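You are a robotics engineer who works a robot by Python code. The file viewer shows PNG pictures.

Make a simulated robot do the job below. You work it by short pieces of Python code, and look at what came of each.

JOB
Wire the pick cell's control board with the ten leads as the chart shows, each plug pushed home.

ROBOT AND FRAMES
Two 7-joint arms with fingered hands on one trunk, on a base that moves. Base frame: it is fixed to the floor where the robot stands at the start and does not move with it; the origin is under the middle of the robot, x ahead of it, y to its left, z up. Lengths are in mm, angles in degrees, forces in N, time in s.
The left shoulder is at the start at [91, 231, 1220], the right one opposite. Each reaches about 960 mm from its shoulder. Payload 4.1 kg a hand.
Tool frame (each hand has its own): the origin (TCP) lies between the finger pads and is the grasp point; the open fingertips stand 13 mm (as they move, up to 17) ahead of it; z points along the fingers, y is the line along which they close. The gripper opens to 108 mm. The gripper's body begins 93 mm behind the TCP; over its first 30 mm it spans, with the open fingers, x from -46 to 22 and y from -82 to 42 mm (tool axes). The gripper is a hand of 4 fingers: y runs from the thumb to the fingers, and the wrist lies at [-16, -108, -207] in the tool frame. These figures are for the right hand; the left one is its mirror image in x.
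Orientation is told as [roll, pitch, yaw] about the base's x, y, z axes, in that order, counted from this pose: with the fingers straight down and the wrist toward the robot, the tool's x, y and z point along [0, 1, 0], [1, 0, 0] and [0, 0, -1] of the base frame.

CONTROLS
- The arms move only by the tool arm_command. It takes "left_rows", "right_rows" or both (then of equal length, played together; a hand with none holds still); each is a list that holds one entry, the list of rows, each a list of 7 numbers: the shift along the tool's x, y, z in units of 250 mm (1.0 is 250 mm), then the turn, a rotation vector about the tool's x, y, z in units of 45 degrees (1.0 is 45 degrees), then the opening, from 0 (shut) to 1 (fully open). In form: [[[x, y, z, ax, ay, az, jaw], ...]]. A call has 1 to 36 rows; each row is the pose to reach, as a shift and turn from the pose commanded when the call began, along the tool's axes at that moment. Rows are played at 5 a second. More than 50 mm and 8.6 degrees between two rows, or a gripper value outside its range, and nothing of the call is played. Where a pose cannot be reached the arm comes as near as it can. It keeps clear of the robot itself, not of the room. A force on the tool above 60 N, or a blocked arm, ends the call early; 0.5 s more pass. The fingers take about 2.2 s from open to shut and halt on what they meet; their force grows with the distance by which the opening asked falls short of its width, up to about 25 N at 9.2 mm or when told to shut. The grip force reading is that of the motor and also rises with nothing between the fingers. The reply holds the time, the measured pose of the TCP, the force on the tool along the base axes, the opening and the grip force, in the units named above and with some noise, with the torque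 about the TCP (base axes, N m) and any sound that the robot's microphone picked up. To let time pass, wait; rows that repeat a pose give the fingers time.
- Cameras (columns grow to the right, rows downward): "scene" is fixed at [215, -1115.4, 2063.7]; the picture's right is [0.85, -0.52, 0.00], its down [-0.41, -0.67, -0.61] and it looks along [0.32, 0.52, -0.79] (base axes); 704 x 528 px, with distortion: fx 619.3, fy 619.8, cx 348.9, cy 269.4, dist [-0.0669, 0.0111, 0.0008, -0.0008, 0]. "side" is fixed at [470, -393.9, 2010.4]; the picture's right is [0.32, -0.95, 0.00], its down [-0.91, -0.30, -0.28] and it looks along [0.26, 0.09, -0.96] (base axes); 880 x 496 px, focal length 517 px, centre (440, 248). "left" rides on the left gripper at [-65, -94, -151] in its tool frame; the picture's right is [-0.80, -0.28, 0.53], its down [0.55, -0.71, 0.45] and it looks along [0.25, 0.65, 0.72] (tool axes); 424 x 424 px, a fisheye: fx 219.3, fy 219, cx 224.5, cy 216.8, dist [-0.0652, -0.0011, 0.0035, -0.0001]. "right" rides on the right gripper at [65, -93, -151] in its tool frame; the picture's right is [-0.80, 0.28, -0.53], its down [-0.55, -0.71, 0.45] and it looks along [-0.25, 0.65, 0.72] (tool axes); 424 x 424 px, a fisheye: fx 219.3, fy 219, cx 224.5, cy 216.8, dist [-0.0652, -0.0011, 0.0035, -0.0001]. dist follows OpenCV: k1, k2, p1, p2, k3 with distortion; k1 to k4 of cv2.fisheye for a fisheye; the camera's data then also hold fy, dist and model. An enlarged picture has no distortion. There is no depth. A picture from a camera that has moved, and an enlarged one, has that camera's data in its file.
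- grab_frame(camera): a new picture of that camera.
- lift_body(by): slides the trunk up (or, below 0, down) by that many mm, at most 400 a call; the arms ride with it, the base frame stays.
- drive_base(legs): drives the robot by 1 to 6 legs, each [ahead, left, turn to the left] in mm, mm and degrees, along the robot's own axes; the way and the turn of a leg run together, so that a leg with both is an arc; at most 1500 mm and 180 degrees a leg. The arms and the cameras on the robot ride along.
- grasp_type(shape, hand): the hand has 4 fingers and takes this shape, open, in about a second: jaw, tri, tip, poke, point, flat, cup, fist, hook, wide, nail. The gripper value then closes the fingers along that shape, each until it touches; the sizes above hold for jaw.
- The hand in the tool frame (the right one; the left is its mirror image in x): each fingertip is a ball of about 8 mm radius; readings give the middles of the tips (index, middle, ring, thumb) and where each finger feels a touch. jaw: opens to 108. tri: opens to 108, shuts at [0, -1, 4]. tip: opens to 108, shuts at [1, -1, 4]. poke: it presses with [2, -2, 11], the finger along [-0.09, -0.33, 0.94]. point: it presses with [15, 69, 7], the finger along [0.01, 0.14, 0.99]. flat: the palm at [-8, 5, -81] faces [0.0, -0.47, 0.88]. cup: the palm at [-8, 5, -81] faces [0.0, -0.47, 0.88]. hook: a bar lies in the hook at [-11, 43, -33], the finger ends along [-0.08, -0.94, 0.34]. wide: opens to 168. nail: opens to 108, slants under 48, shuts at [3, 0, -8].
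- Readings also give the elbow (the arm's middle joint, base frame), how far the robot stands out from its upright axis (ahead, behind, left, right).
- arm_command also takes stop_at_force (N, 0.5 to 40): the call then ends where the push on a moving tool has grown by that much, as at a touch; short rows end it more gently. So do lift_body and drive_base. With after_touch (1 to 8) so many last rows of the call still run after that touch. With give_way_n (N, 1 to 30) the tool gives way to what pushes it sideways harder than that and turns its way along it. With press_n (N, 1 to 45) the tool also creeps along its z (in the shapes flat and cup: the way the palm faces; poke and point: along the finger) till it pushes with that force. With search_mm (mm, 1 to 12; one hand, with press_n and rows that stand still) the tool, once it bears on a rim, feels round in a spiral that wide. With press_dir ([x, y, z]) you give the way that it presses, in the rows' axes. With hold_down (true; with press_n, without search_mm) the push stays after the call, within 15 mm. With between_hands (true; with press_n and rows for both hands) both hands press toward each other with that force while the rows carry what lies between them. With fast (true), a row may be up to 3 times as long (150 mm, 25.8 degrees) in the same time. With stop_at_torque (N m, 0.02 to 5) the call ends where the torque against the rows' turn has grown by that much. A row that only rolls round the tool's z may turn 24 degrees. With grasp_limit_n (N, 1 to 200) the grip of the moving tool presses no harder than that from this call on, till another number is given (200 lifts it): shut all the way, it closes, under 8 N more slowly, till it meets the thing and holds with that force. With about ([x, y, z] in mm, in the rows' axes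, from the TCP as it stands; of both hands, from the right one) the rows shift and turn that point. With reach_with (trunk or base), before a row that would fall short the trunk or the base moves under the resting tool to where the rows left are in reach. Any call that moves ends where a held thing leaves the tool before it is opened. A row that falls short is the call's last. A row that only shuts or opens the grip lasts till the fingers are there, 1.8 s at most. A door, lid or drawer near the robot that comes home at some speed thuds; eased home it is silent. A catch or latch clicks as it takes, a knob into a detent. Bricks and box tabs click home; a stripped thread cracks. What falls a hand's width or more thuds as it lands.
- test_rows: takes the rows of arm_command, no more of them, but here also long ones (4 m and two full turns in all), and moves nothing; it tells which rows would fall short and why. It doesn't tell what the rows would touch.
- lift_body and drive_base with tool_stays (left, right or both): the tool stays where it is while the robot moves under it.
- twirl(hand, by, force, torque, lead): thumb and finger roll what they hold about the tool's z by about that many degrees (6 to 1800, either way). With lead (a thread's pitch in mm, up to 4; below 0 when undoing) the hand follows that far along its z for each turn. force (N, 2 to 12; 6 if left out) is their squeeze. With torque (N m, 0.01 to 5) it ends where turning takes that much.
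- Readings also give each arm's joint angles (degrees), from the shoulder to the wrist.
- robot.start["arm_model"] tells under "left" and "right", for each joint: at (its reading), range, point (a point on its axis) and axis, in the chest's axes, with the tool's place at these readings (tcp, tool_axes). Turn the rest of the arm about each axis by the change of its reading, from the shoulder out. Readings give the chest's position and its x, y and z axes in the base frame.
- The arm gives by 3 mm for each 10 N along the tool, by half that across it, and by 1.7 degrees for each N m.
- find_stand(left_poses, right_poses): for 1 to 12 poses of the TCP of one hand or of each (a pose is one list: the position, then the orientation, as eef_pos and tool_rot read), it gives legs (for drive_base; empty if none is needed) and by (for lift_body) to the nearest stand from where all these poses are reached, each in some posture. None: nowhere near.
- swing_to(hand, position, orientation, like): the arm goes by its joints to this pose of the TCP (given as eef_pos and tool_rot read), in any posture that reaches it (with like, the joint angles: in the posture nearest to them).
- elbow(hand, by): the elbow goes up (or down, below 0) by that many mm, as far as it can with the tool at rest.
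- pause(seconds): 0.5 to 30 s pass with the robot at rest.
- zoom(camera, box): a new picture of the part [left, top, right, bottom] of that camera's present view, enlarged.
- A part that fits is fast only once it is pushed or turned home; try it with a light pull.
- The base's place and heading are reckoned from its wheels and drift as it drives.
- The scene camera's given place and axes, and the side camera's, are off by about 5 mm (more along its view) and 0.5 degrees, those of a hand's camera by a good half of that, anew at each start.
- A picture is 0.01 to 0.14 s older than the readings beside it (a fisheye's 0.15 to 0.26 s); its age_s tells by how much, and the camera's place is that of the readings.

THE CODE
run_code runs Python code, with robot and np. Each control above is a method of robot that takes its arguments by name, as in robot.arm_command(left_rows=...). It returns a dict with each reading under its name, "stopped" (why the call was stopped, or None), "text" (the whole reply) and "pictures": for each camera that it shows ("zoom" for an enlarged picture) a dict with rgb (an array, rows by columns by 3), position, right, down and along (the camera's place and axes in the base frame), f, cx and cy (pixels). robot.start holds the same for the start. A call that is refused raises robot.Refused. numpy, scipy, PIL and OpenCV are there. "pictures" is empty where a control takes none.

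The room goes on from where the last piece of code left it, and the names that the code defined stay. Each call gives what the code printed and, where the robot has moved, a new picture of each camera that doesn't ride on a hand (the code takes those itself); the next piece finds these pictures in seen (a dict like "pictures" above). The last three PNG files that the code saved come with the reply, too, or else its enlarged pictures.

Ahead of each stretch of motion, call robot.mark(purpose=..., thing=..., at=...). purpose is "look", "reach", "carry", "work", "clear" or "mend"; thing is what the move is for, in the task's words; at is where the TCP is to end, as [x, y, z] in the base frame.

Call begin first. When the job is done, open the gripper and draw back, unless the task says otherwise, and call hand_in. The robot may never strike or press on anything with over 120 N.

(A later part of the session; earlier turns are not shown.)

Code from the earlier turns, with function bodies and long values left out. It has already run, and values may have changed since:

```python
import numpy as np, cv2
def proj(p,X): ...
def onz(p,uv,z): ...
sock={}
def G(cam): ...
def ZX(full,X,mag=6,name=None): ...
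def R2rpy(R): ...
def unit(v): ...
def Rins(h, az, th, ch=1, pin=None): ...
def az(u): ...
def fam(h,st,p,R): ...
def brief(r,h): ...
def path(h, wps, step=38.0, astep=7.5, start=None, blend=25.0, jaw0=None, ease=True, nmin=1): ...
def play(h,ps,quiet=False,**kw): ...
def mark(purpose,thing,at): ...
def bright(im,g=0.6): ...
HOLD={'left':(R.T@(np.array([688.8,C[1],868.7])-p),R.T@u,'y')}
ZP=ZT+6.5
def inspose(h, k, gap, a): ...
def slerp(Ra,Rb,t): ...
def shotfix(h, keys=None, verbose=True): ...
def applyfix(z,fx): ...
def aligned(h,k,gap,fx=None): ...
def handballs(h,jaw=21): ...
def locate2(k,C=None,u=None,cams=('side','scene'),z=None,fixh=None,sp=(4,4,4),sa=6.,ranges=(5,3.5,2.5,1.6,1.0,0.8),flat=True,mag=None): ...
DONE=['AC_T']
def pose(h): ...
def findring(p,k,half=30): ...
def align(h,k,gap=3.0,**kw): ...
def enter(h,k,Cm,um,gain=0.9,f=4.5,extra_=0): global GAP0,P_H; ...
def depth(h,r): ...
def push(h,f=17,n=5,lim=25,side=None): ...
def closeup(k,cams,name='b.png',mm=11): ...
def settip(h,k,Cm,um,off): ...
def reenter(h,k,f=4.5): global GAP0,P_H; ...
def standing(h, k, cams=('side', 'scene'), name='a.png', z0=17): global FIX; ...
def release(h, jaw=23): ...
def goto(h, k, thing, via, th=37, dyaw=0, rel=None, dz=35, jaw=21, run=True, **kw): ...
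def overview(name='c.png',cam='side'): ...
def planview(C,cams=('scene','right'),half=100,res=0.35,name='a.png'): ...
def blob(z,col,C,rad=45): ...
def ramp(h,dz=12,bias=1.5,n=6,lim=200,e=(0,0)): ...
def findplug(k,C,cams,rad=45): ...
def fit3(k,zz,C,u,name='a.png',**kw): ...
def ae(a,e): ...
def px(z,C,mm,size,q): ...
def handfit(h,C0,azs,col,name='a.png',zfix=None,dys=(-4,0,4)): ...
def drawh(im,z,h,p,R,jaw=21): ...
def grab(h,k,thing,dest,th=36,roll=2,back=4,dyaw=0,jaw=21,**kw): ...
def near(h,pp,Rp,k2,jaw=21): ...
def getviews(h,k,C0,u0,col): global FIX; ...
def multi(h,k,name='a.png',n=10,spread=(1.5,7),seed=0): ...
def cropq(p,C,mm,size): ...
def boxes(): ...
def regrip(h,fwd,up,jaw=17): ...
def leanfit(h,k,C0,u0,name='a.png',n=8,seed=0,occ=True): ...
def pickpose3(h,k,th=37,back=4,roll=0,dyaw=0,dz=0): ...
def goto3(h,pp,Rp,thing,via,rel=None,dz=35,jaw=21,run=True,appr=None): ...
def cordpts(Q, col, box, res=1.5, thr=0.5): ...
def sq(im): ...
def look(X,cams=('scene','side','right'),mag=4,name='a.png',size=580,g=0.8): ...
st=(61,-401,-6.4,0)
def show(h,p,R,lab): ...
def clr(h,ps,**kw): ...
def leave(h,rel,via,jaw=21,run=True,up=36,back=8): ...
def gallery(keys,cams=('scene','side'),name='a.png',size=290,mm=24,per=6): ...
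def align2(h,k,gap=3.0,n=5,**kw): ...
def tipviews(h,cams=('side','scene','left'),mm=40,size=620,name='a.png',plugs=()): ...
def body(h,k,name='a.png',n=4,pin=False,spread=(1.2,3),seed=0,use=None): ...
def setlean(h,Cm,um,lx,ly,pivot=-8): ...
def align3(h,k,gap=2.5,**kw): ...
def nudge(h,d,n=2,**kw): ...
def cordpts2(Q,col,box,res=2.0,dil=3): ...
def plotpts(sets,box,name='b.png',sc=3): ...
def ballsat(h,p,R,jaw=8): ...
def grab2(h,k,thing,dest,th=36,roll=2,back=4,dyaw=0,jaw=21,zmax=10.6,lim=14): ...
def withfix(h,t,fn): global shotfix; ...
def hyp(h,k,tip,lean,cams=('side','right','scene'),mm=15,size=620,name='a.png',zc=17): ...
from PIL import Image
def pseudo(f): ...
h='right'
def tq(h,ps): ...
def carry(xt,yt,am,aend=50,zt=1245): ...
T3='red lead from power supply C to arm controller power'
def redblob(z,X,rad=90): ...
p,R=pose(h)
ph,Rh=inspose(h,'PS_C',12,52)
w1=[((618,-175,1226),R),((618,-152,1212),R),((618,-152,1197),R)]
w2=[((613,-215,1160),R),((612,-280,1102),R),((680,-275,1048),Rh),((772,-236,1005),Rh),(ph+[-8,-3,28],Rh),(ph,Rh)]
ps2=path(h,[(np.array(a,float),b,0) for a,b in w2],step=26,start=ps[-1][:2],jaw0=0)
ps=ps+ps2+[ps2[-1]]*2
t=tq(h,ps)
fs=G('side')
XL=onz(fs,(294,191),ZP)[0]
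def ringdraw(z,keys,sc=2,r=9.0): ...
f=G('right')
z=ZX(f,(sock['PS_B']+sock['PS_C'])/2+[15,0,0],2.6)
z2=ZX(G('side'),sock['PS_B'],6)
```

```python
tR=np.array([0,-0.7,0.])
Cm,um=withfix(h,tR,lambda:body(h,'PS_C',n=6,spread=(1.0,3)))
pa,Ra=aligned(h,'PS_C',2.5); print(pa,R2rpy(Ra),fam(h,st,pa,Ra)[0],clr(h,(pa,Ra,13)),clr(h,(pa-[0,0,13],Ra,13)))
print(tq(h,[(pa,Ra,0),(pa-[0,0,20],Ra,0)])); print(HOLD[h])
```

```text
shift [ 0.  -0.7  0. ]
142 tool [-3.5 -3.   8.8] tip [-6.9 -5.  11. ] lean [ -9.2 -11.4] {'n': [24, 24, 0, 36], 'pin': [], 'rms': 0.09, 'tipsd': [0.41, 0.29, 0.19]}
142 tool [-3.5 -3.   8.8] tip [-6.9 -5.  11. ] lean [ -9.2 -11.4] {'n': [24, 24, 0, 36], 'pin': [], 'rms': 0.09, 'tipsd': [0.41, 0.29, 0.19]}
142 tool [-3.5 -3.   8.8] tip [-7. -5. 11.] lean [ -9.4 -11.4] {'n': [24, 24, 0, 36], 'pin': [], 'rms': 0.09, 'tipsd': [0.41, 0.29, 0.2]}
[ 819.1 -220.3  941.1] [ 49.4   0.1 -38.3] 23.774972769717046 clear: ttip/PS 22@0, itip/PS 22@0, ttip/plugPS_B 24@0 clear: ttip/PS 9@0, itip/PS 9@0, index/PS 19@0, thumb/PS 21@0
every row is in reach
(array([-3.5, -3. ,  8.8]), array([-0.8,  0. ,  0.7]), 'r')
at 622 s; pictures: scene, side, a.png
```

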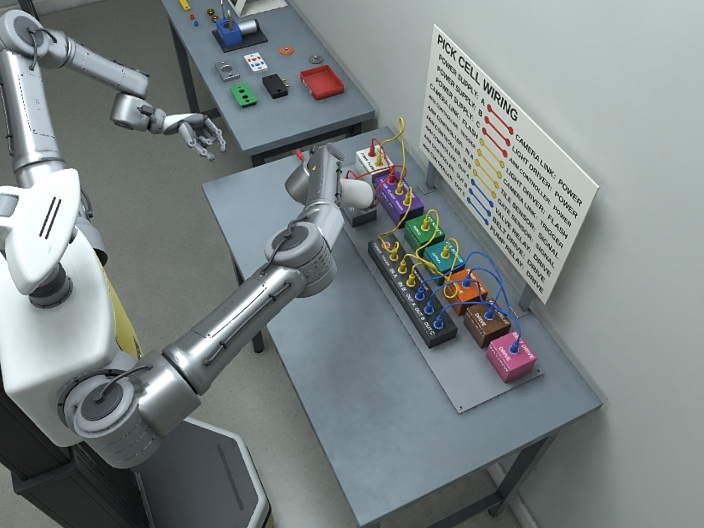

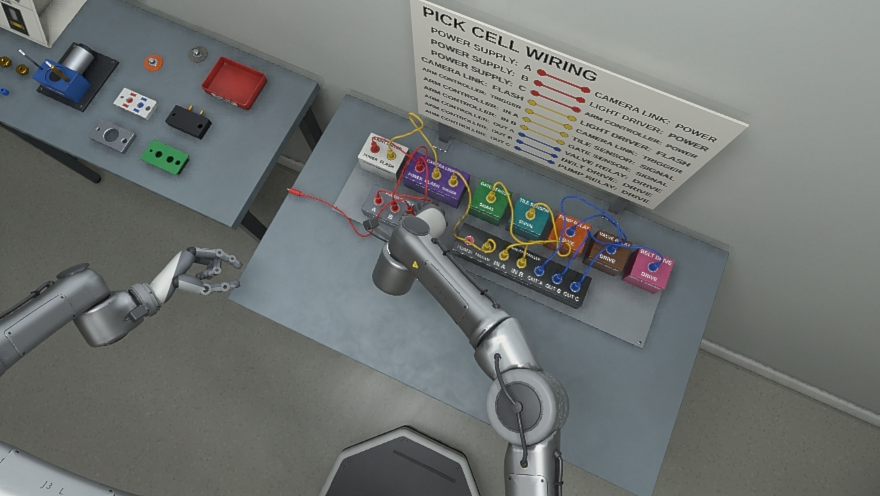

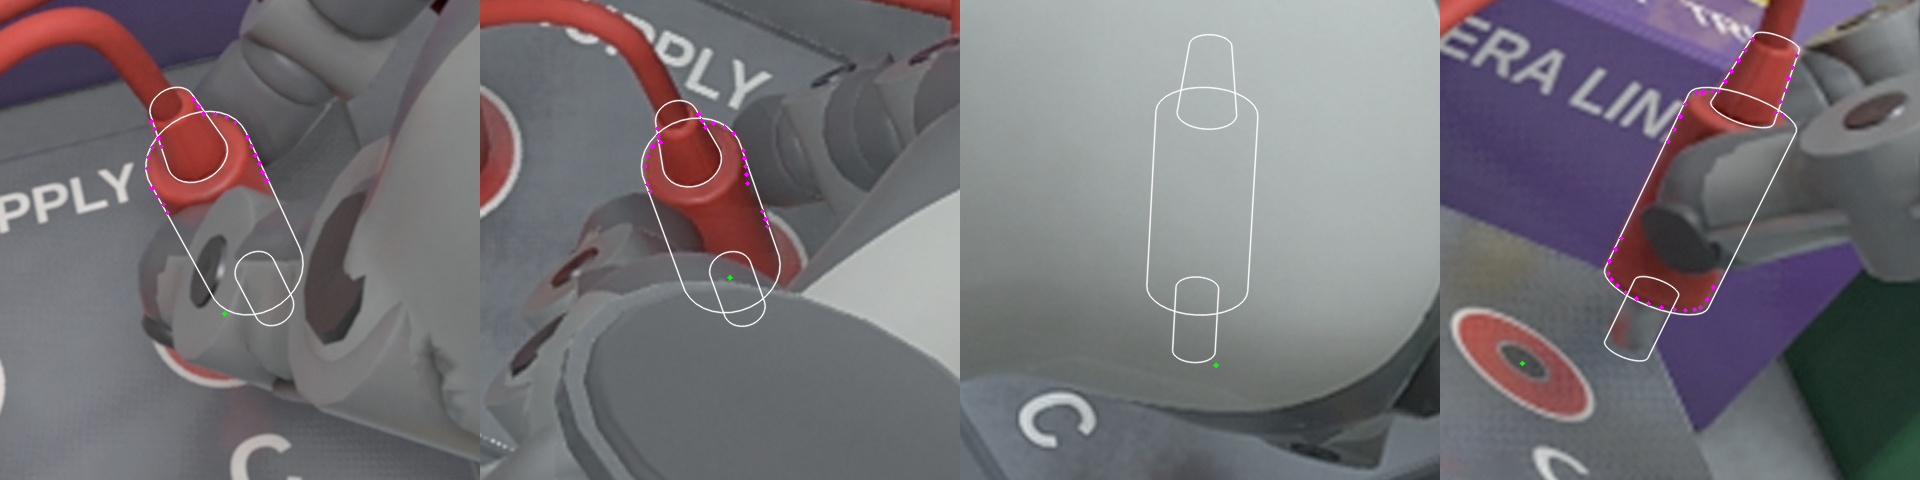

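```python
Cm,um=withfix(h,tR,lambda:align3(h,'PS_C',gap=2.5))
closeup('PS_C',('left','right','side'))
```

```text
right t 624.4 pos [820.7, -221.1, 940.8] rot [49.5, 0.2, -38.0] F [-0.2, -0.3, 0.8] T [0.02, 0.0, 0.01] open 3.0 grip 5.6 q [99, 4, -99, 60, -137, 52, -23]  
[[1.9, 4.5, 5.8], None, None, [0.9, -7.9, 5.2]] [[2.5, 8.6, 5.3], [0.4, -13.6, 3.2]]
shift [ 0.  -0.7  0. ]
133 tool [-2.4 -4.5  7.4] tip [ 1.  -0.2  3.5] lean [ 0.3 -0.8] {'n': [20, 18, 4, 38], 'pin': [], 'rms': 0.1, 'tipsd': [0.58, 0.48, 0.23]}
130 tool [-2.5 -4.3  7.4] tip [ 1.4 -0.6  3.4] lean [ 0.9 -1.2] {'n': [22, 18, 4, 38], 'pin': [], 'rms': 0.13, 'tipsd': [0.57, 0.48, 0.22]}
128 tool [-2.5 -4.3  7.4] tip [ 1.4 -0.5  3.5] lean [ 0.8 -1.1] {'n': [22, 18, 4, 38], 'pin': [], 'rms': 0.14, 'tipsd': [0.58, 0.48, 0.22]}
no sockets seen
at 624 s; pictures: scene, side, a.png, b.png
```

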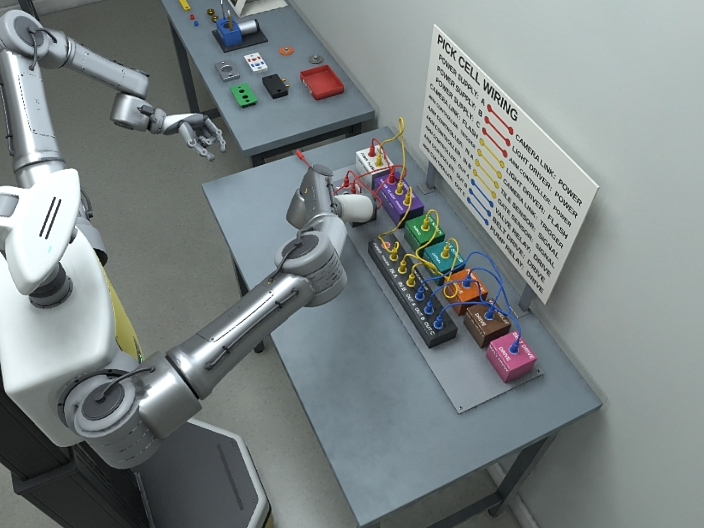

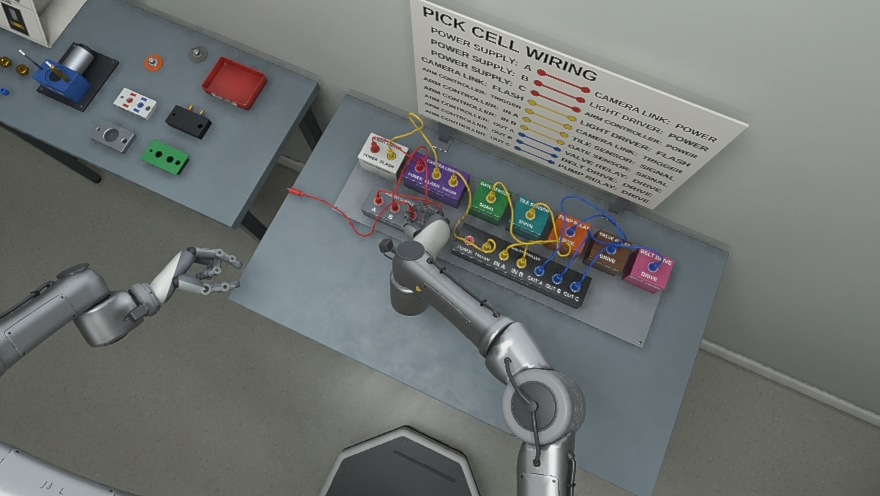

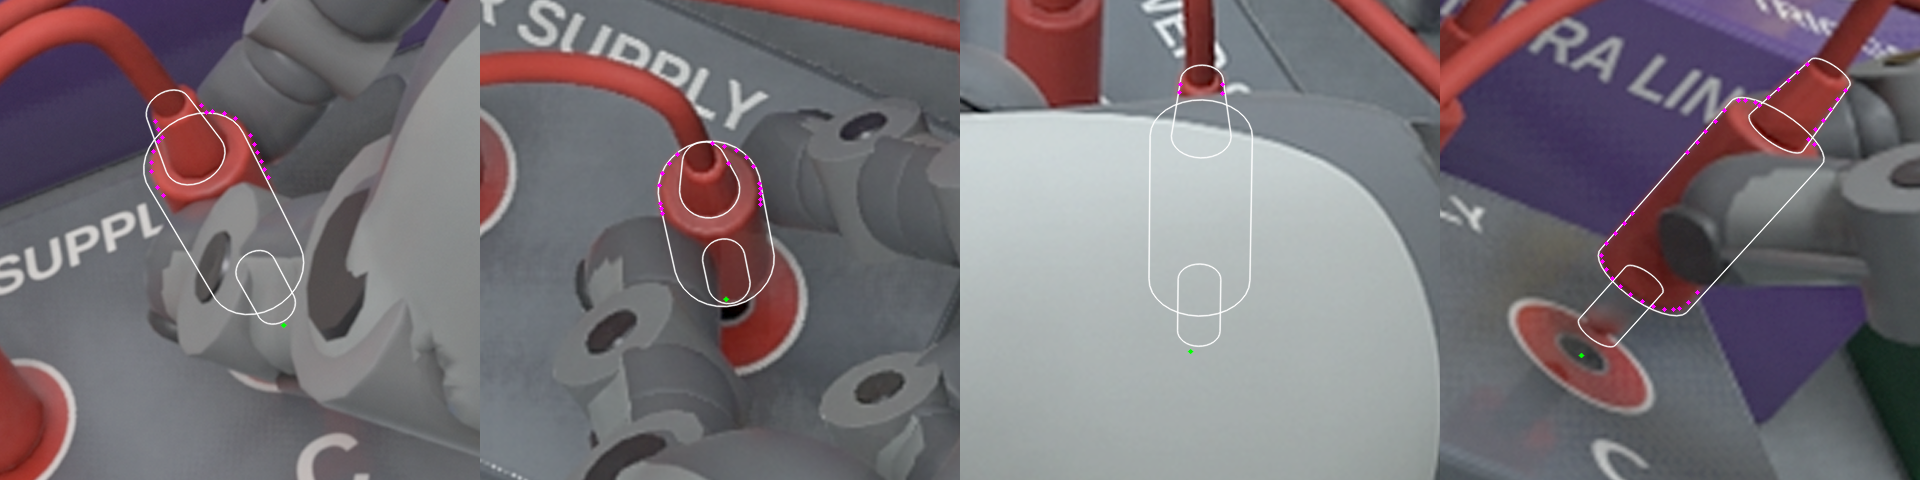

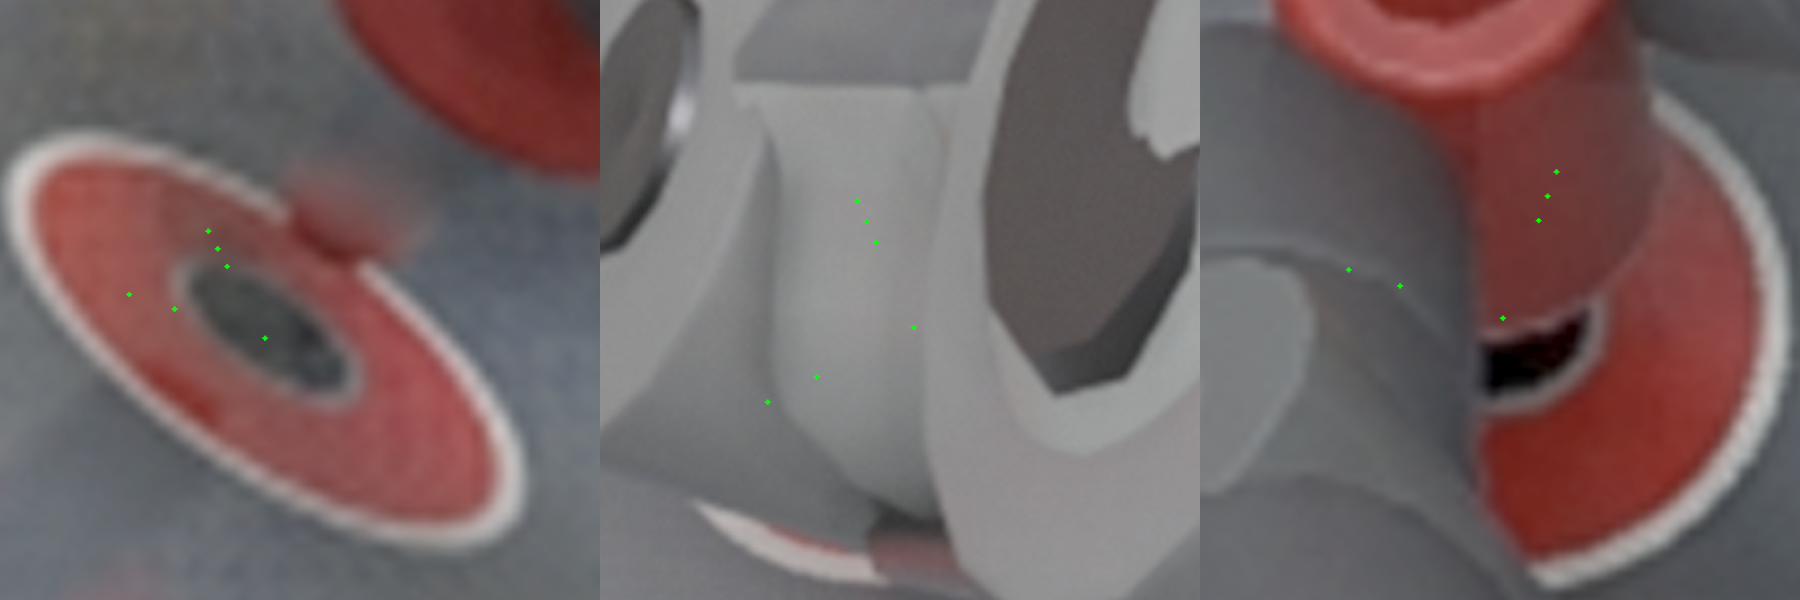

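```python
Hs=HOLD[h]
Cm2,um2=withfix(h,tR,lambda:body(h,'PS_C',n=6,spread=(0.8,2),use=[1,2,3]))
f=G('right'); z=ZX(f,(sock['PS_B']+sock['PS_C'])/2+[15,0,0],2.6)
Image.fromarray(ringdraw(z,['PS_A','PS_B','PS_C','CL_P','CL_F','CL_T'],3,r=10.5)).save('b.png')
```

```text
shift [ 0.  -0.7  0. ]
109 tool [-2.3 -4.7  7.3] tip [0.7 0.1 3.6] lean [-0.2 -0.3] {'n': [20, 5, 38], 'pin': [], 'rms': 0.08, 'tipsd': [0.54, 0.45, 0.21]}
109 tool [-2.3 -4.8  7.3] tip [0.5 0.2 3.7] lean [-0.5 -0.1] {'n': [20, 5, 38], 'pin': [], 'rms': 0.08, 'tipsd': [0.56, 0.46, 0.22]}
109 tool [-2.3 -4.7  7.3] tip [0.7 0.1 3.6] lean [-0.2 -0.3] {'n': [20, 5, 38], 'pin': [], 'rms': 0.08, 'tipsd': [0.54, 0.46, 0.21]}
at 624 s; pictures: a.png, b.png
```

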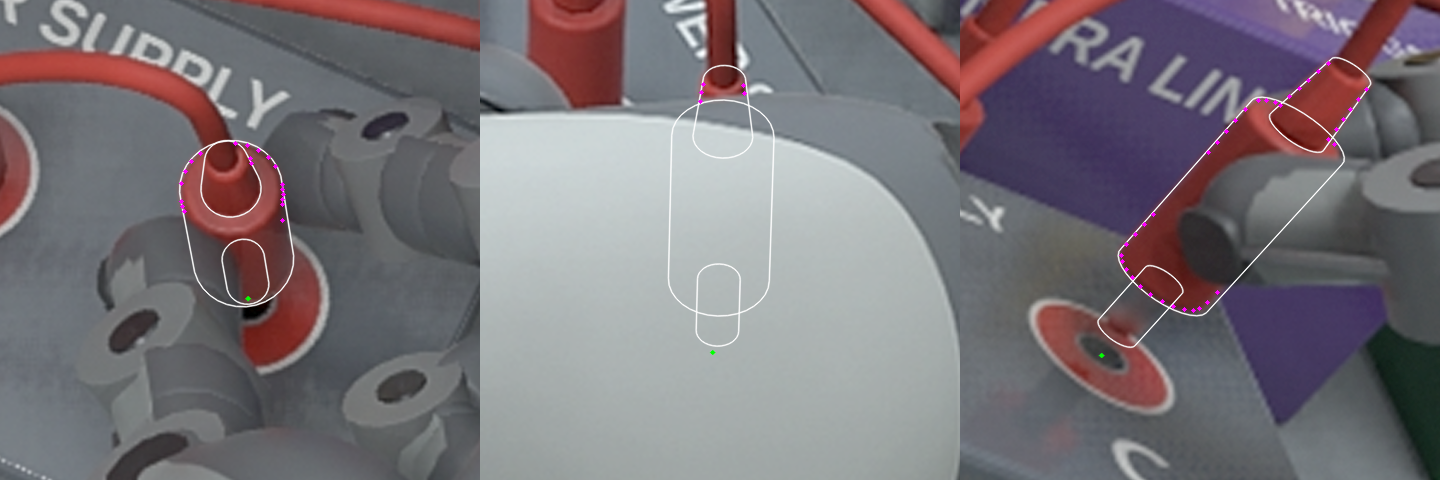

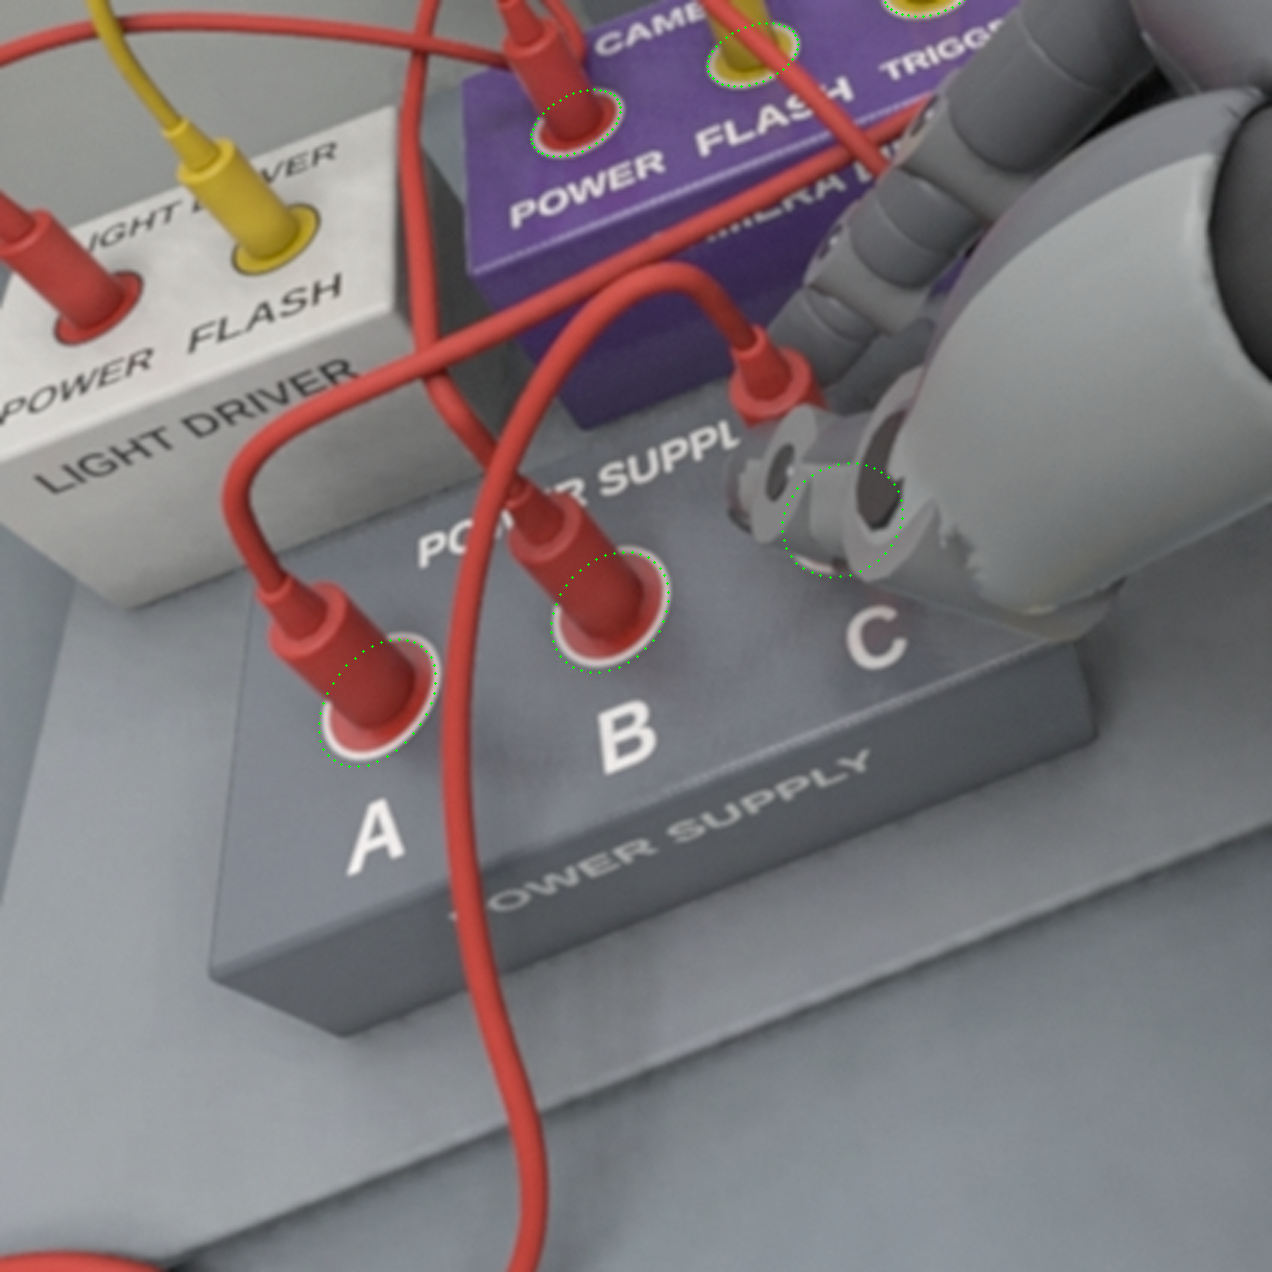

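```python
mark('work',T3,pose(h)[0]-[0,0,13])
r=enter(h,'PS_C',Cm2,um2,gain=0.9); dp=depth(h,r)
tR=np.array([-0.7,-0.2,0.])
Cm,um=withfix(h,tR,lambda:body(h,'PS_C',n=6,spread=(0.8,2)))
```

```text
right t 626.9 pos [820.2, -220.8, 933.5] rot [49.4, 0.2, -38.1] F [-0.5, -1.1, 0.4] T [-0.01, -0.02, 0.02] open 1.7 grip 11.1 q [99, 3, -99, 60, -138, 52, -23] STOP stopped in row 9 (right hand): the force on the tool changed by as much as was asked; the commanded pose now lies on the row's line, as far along as the tool got
 depth by arm 3.9 shift [-1.4 -0.1] touch [[1.5, 3.4, 6.4], None, None, [1.4, -8.7, 5.3]] heard None mean None
 depth by arm 3.9 shift [-1.4 -0.1] touch [[1.5, 3.4, 6.4], None, None, [1.4, -8.7, 5.3]] heard None mean None
shift [-0.7 -0.2  0. ]
127 tool [-1.1 -3.2  8.3] tip [-0.1 -0.3 -3.8] lean [ 0.2 -2. ] {'n': [21, 20, 6, 33], 'pin': [], 'rms': 0.13, 'tipsd': [0.62, 0.48, 0.23]}
127 tool [-1.  -3.4  8.2] tip [-0.4  0.  -3.7] lean [-0.3 -1.6] {'n': [20, 21, 6, 33], 'pin': [], 'rms': 0.13, 'tipsd': [0.62, 0.48, 0.24]}
123 tool [-1.1 -3.1  8.3] tip [ 0.1 -0.4 -3.8] lean [ 0.5 -2.2] {'n': [21, 19, 6, 33], 'pin': [], 'rms': 0.14, 'tipsd': [0.63, 0.5, 0.23]}
at 627 s; pictures: scene, side, a.png
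```

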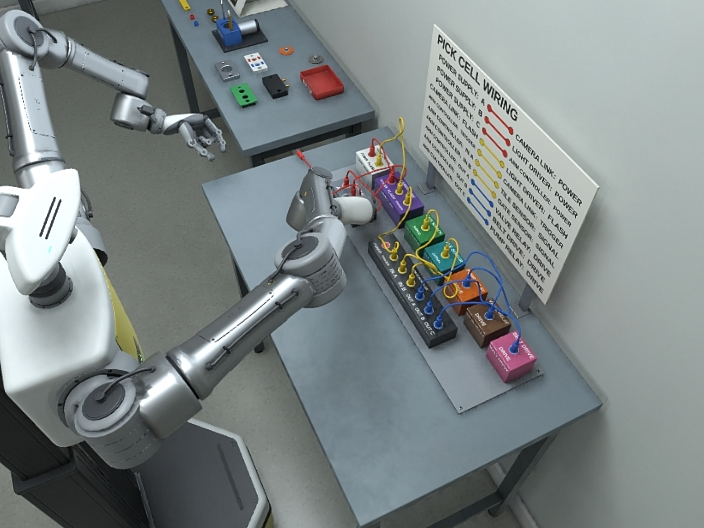

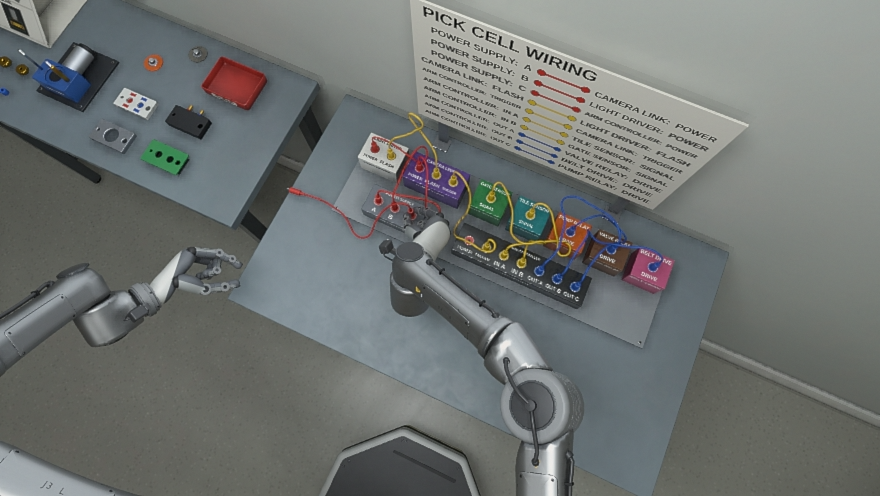

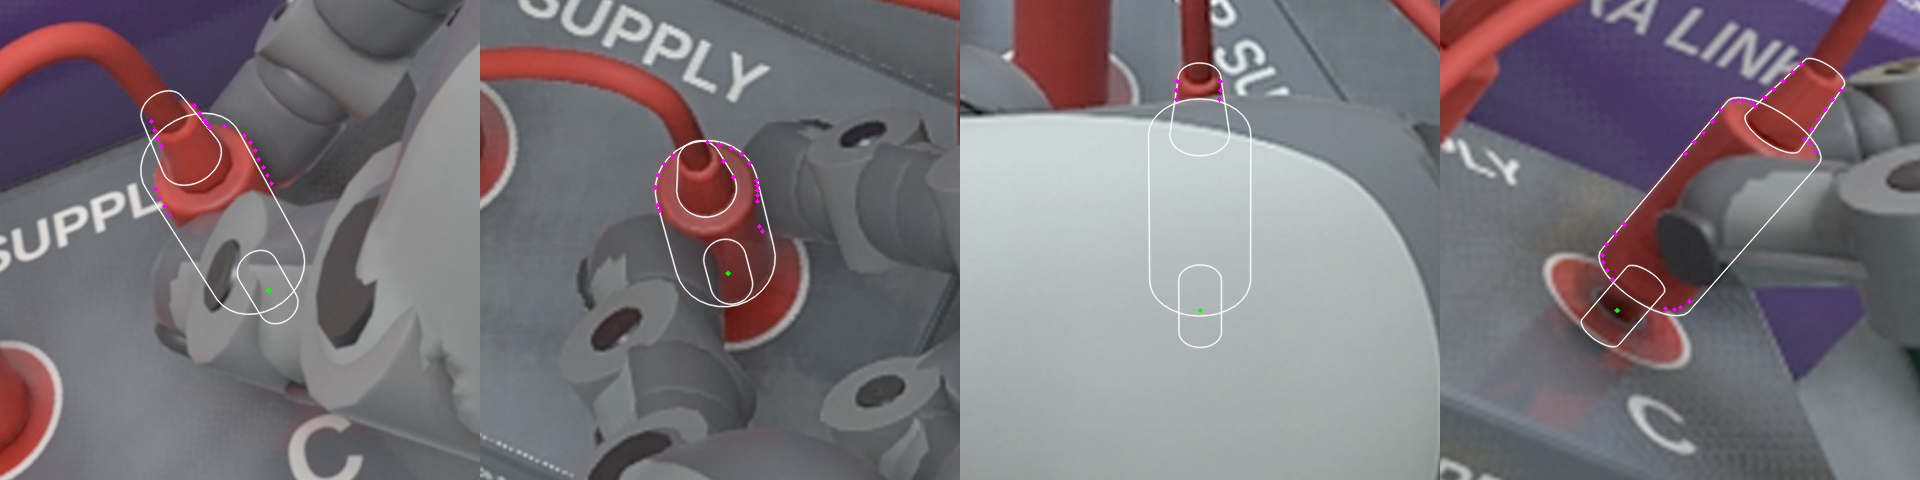

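```python
r=ramp(h,14,0.7,8); print(r.get('heard'), np.array(r['right_fingertips'])[[0,3]].tolist())
standing(h,'PS_C',('side','left'),z0=13)
```

```text
right t 629.2 pos [820.9, -221.0, 926.7] rot [49.9, -0.1, -38.0] F [-2.0, -1.1, 13.9] T [0.1, 0.02, 0.0] open 0.0 grip 25.0 q [98, 3, -100, 59, -139, 51, -22]  
 depth by arm 10.7 shift [-1.  -0.6] touch [[2.0, 4.0, 5.4], None, None, [2.1, -8.6, 5.5]] heard snap mean None
snap [[0.6, 7.7, 4.9], [0.3, -12.5, 2.7]]
no sockets seen
gap under shoulder -2.8 off [1.2 1.2] | plug from pinch: forward 3.7 side -1.4 up -5.8 [15, 26, 23]
at 629 s; pictures: scene, side, a.png
```

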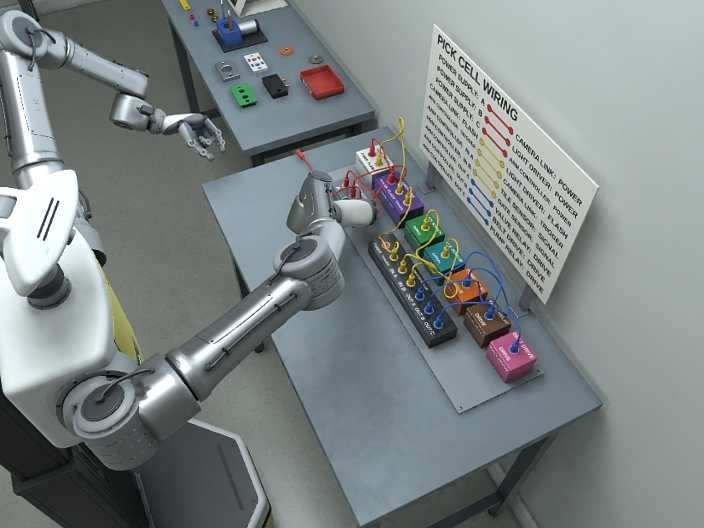

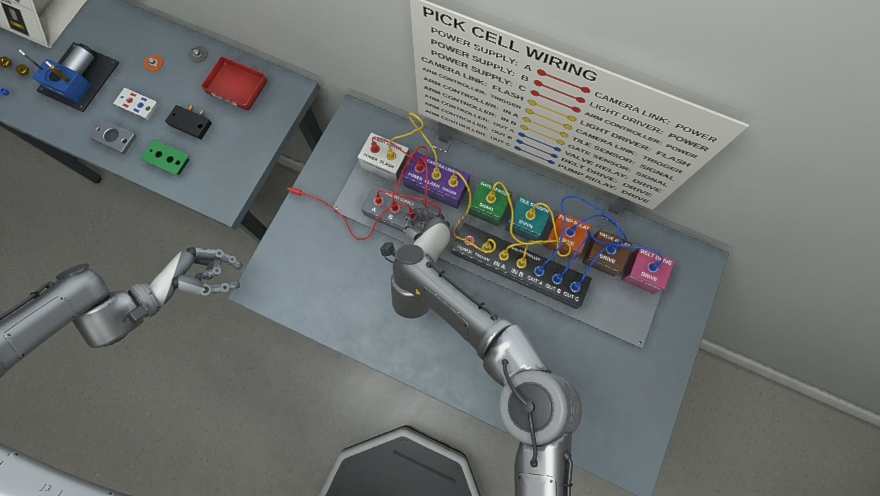

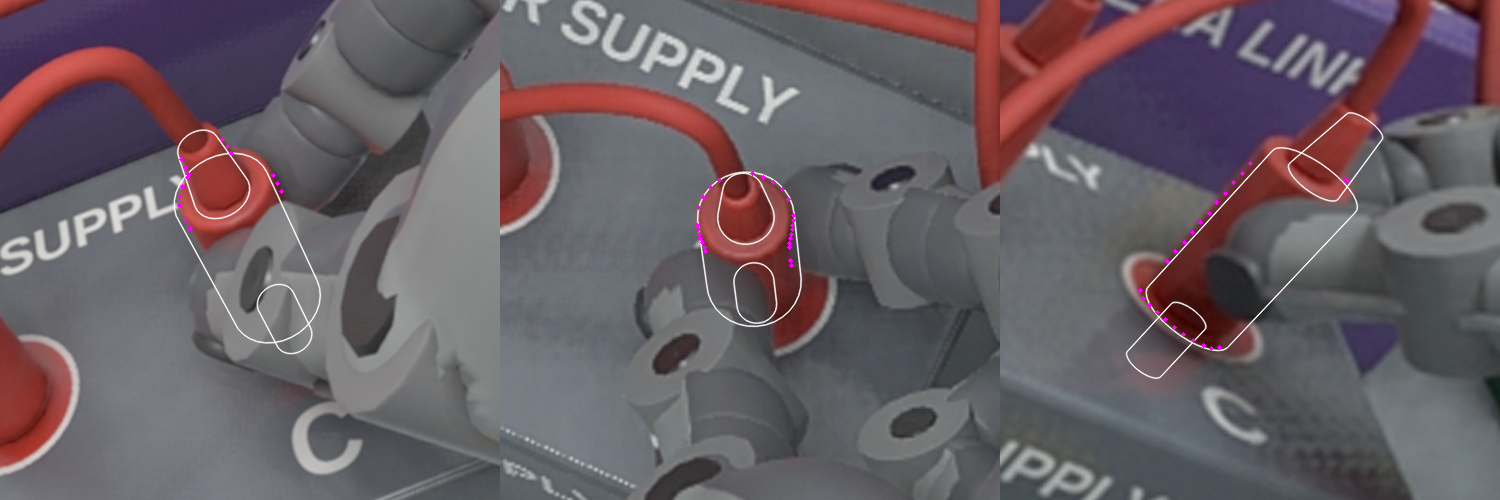

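```python
DONE.append('PS_C')
camt=np.array([65,-93,-151.]); ax=np.array([-0.25,0.65,0.72]); rt=np.array([-0.8,0.28,-0.53]); dn=np.array([-0.55,-0.71,0.45])
RL=Rins('left',-20,38); pL=sock['AC_P']+[0,0,32]
nm,A=handballs('left',13); XL=pL+A[:,:3]@RL.T; wl=pL+RL@np.array([16,-108,-207.]); print('left wrist',wl,'cam',pL+RL@(camt*[-1,1,1]))
p,R=pose(h)
for a,th in [(52,49),(70,55),(85,58)]:
    Rw=Rins(h,a,th)
    for P in [(660,-600,960),(670,-650,960),(650,-700,970),(620,-640,960)]:
        P=np.array(P,float); c=P+Rw@camt; d=sock['AC_P']-c; dt=Rw.T@unit(d)
        nm2,A2=handballs(h,21); XR=P+A2[:,:3]@Rw.T
        gap=min(np.linalg.norm(XR[:,None]-XL[None],axis=2).min(),np.linalg.norm(XR-wl,axis=1).min())
        tt=np.clip((XR-c)@unit(d),0,None); occ=(np.linalg.norm(XR-c-tt[:,None]*unit(d),axis=1)-A2[:,3])[[i for i,n in enumerate(nm2) if n!='cam' and n!='brk']].min()
        print(a,th,P,'cam',c.round(),'dist',round(np.linalg.norm(d)),'az',round(az(-d)),'el',round(np.degrees(np.arcsin(-unit(d)[2]))),'img',np.degrees(np.arctan2([dt@rt,dt@dn],dt@ax)).round(),'gap',round(gap),'occ',round(occ),'m',round(fam(h,st,P,Rw)[0]))
print(set(nm2))
```

```text
left wrist [ 635.  -410.2 1093. ] cam [ 732.5 -429.7 1098.7]
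52 49 [ 660. -600.  960.] cam [ 543. -599. 1108.] dist 408 az -137 el 29 img [-40.  17.] gap 173 occ 37 m 9
52 49 [ 670. -650.  960.] cam [ 553. -649. 1108.] dist 434 az -131 el 27 img [-46.  23.] gap 219 occ 37 m 14
52 49 [ 650. -700.  970.] cam [ 533. -699. 1118.] dist 485 az -128 el 26 img [-49.  24.] gap 271 occ 37 m 18
52 49 [ 620. -640.  960.] cam [ 503. -639. 1108.] dist 459 az -137 el 26 img [-43.  15.] gap 225 occ 37 m 10
70 55 [ 660. -600.  960.] cam [ 543. -649. 1100.] dist 436 az -132 el 26 img [-30.   8.] gap 223 occ 37 m 30
70 55 [ 670. -650.  960.] cam [ 553. -699. 1100.] dist 466 az -126 el 24 img [-35.  11.] gap 260 occ 37 m 38
70 55 [ 650. -700.  970.] cam [ 533. -749. 1110.] dist 518 az -125 el 23 img [-37.  11.] gap 301 occ 37 m 38
70 55 [ 620. -640.  960.] cam [ 503. -689. 1100.] dist 488 az -132 el 23 img [-32.   5.] gap 260 occ 37 m 28
85 58 [ 660. -600.  960.] cam [ 559. -685. 1095.] dist 450 az -127 el 25 img [-22.   2.] gap 221 occ 37 m -9
85 58 [ 670. -650.  960.] cam [ 569. -735. 1095.] dist 483 az -122 el 23 img [-27.   3.] gap 259 occ 37 m -9
85 58 [ 650. -700.  970.] cam [ 549. -785. 1105.] dist 536 az -121 el 22 img [-28.   3.] gap 299 occ 37 m 33
85 58 [ 620. -640.  960.] cam [ 519. -725. 1095.] dist 502 az -128 el 22 img [-23.  -1.] gap 260 occ 37 m -9
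{'ring', 'palm', 'wrist', 'itip', 'cam', 'index', 'ttip', 'thumb', 'middle'}
at 629 s; pictures: none, as the robot has not moved
```

```python
p,R=pose(h); Rw=Rins(h,70,55)
r=leave(h,T3,[(np.array([750,-270,1010.]),slerp(R,Rw,.15),21),(np.array([690,-450,1005.]),slerp(R,Rw,.6),21),(np.array([665,-615,965.]),Rw,21)])
gallery(['PS_A','PS_B','PS_C'],cams=('scene','side','left'),name='a.png')
im=locate2('R3a',C=np.array([803,78,ZP]),u=85,z=ZP); Image.fromarray(im).save('b.png')
planview(np.array([790,-130,ZP]),('scene','side'),290,0.62,'c.png')
```

```text
15 rows clear: 
test: every row is in reach
right fingertips at the last pose, as now bent (base frame): [[674.0, -611.0, 957.0], [643.0, -666.0, 989.0], [637.0, -680.0, 978.0], [654.0, -606.0, 958.0]]
right t 634.8 pos [664.6, -614.0, 964.6] rot [55.1, -0.1, -20.0] F [0.3, 0.3, 0.6] T [0.01, -0.01, 0.02] open 22.6 grip 0.0 q [76, 74, -88, 118, -162, 24, -33]  
R3a [803.5  74.7 866.9] az 89.3 el -0.0 {'n': [57, 55], 'pin': [], 'rms': 0.18, 'tipsd': [0.18, 0.15, 0.12]}
at 635 s; pictures: scene, side, a.png, b.png, c.png
```

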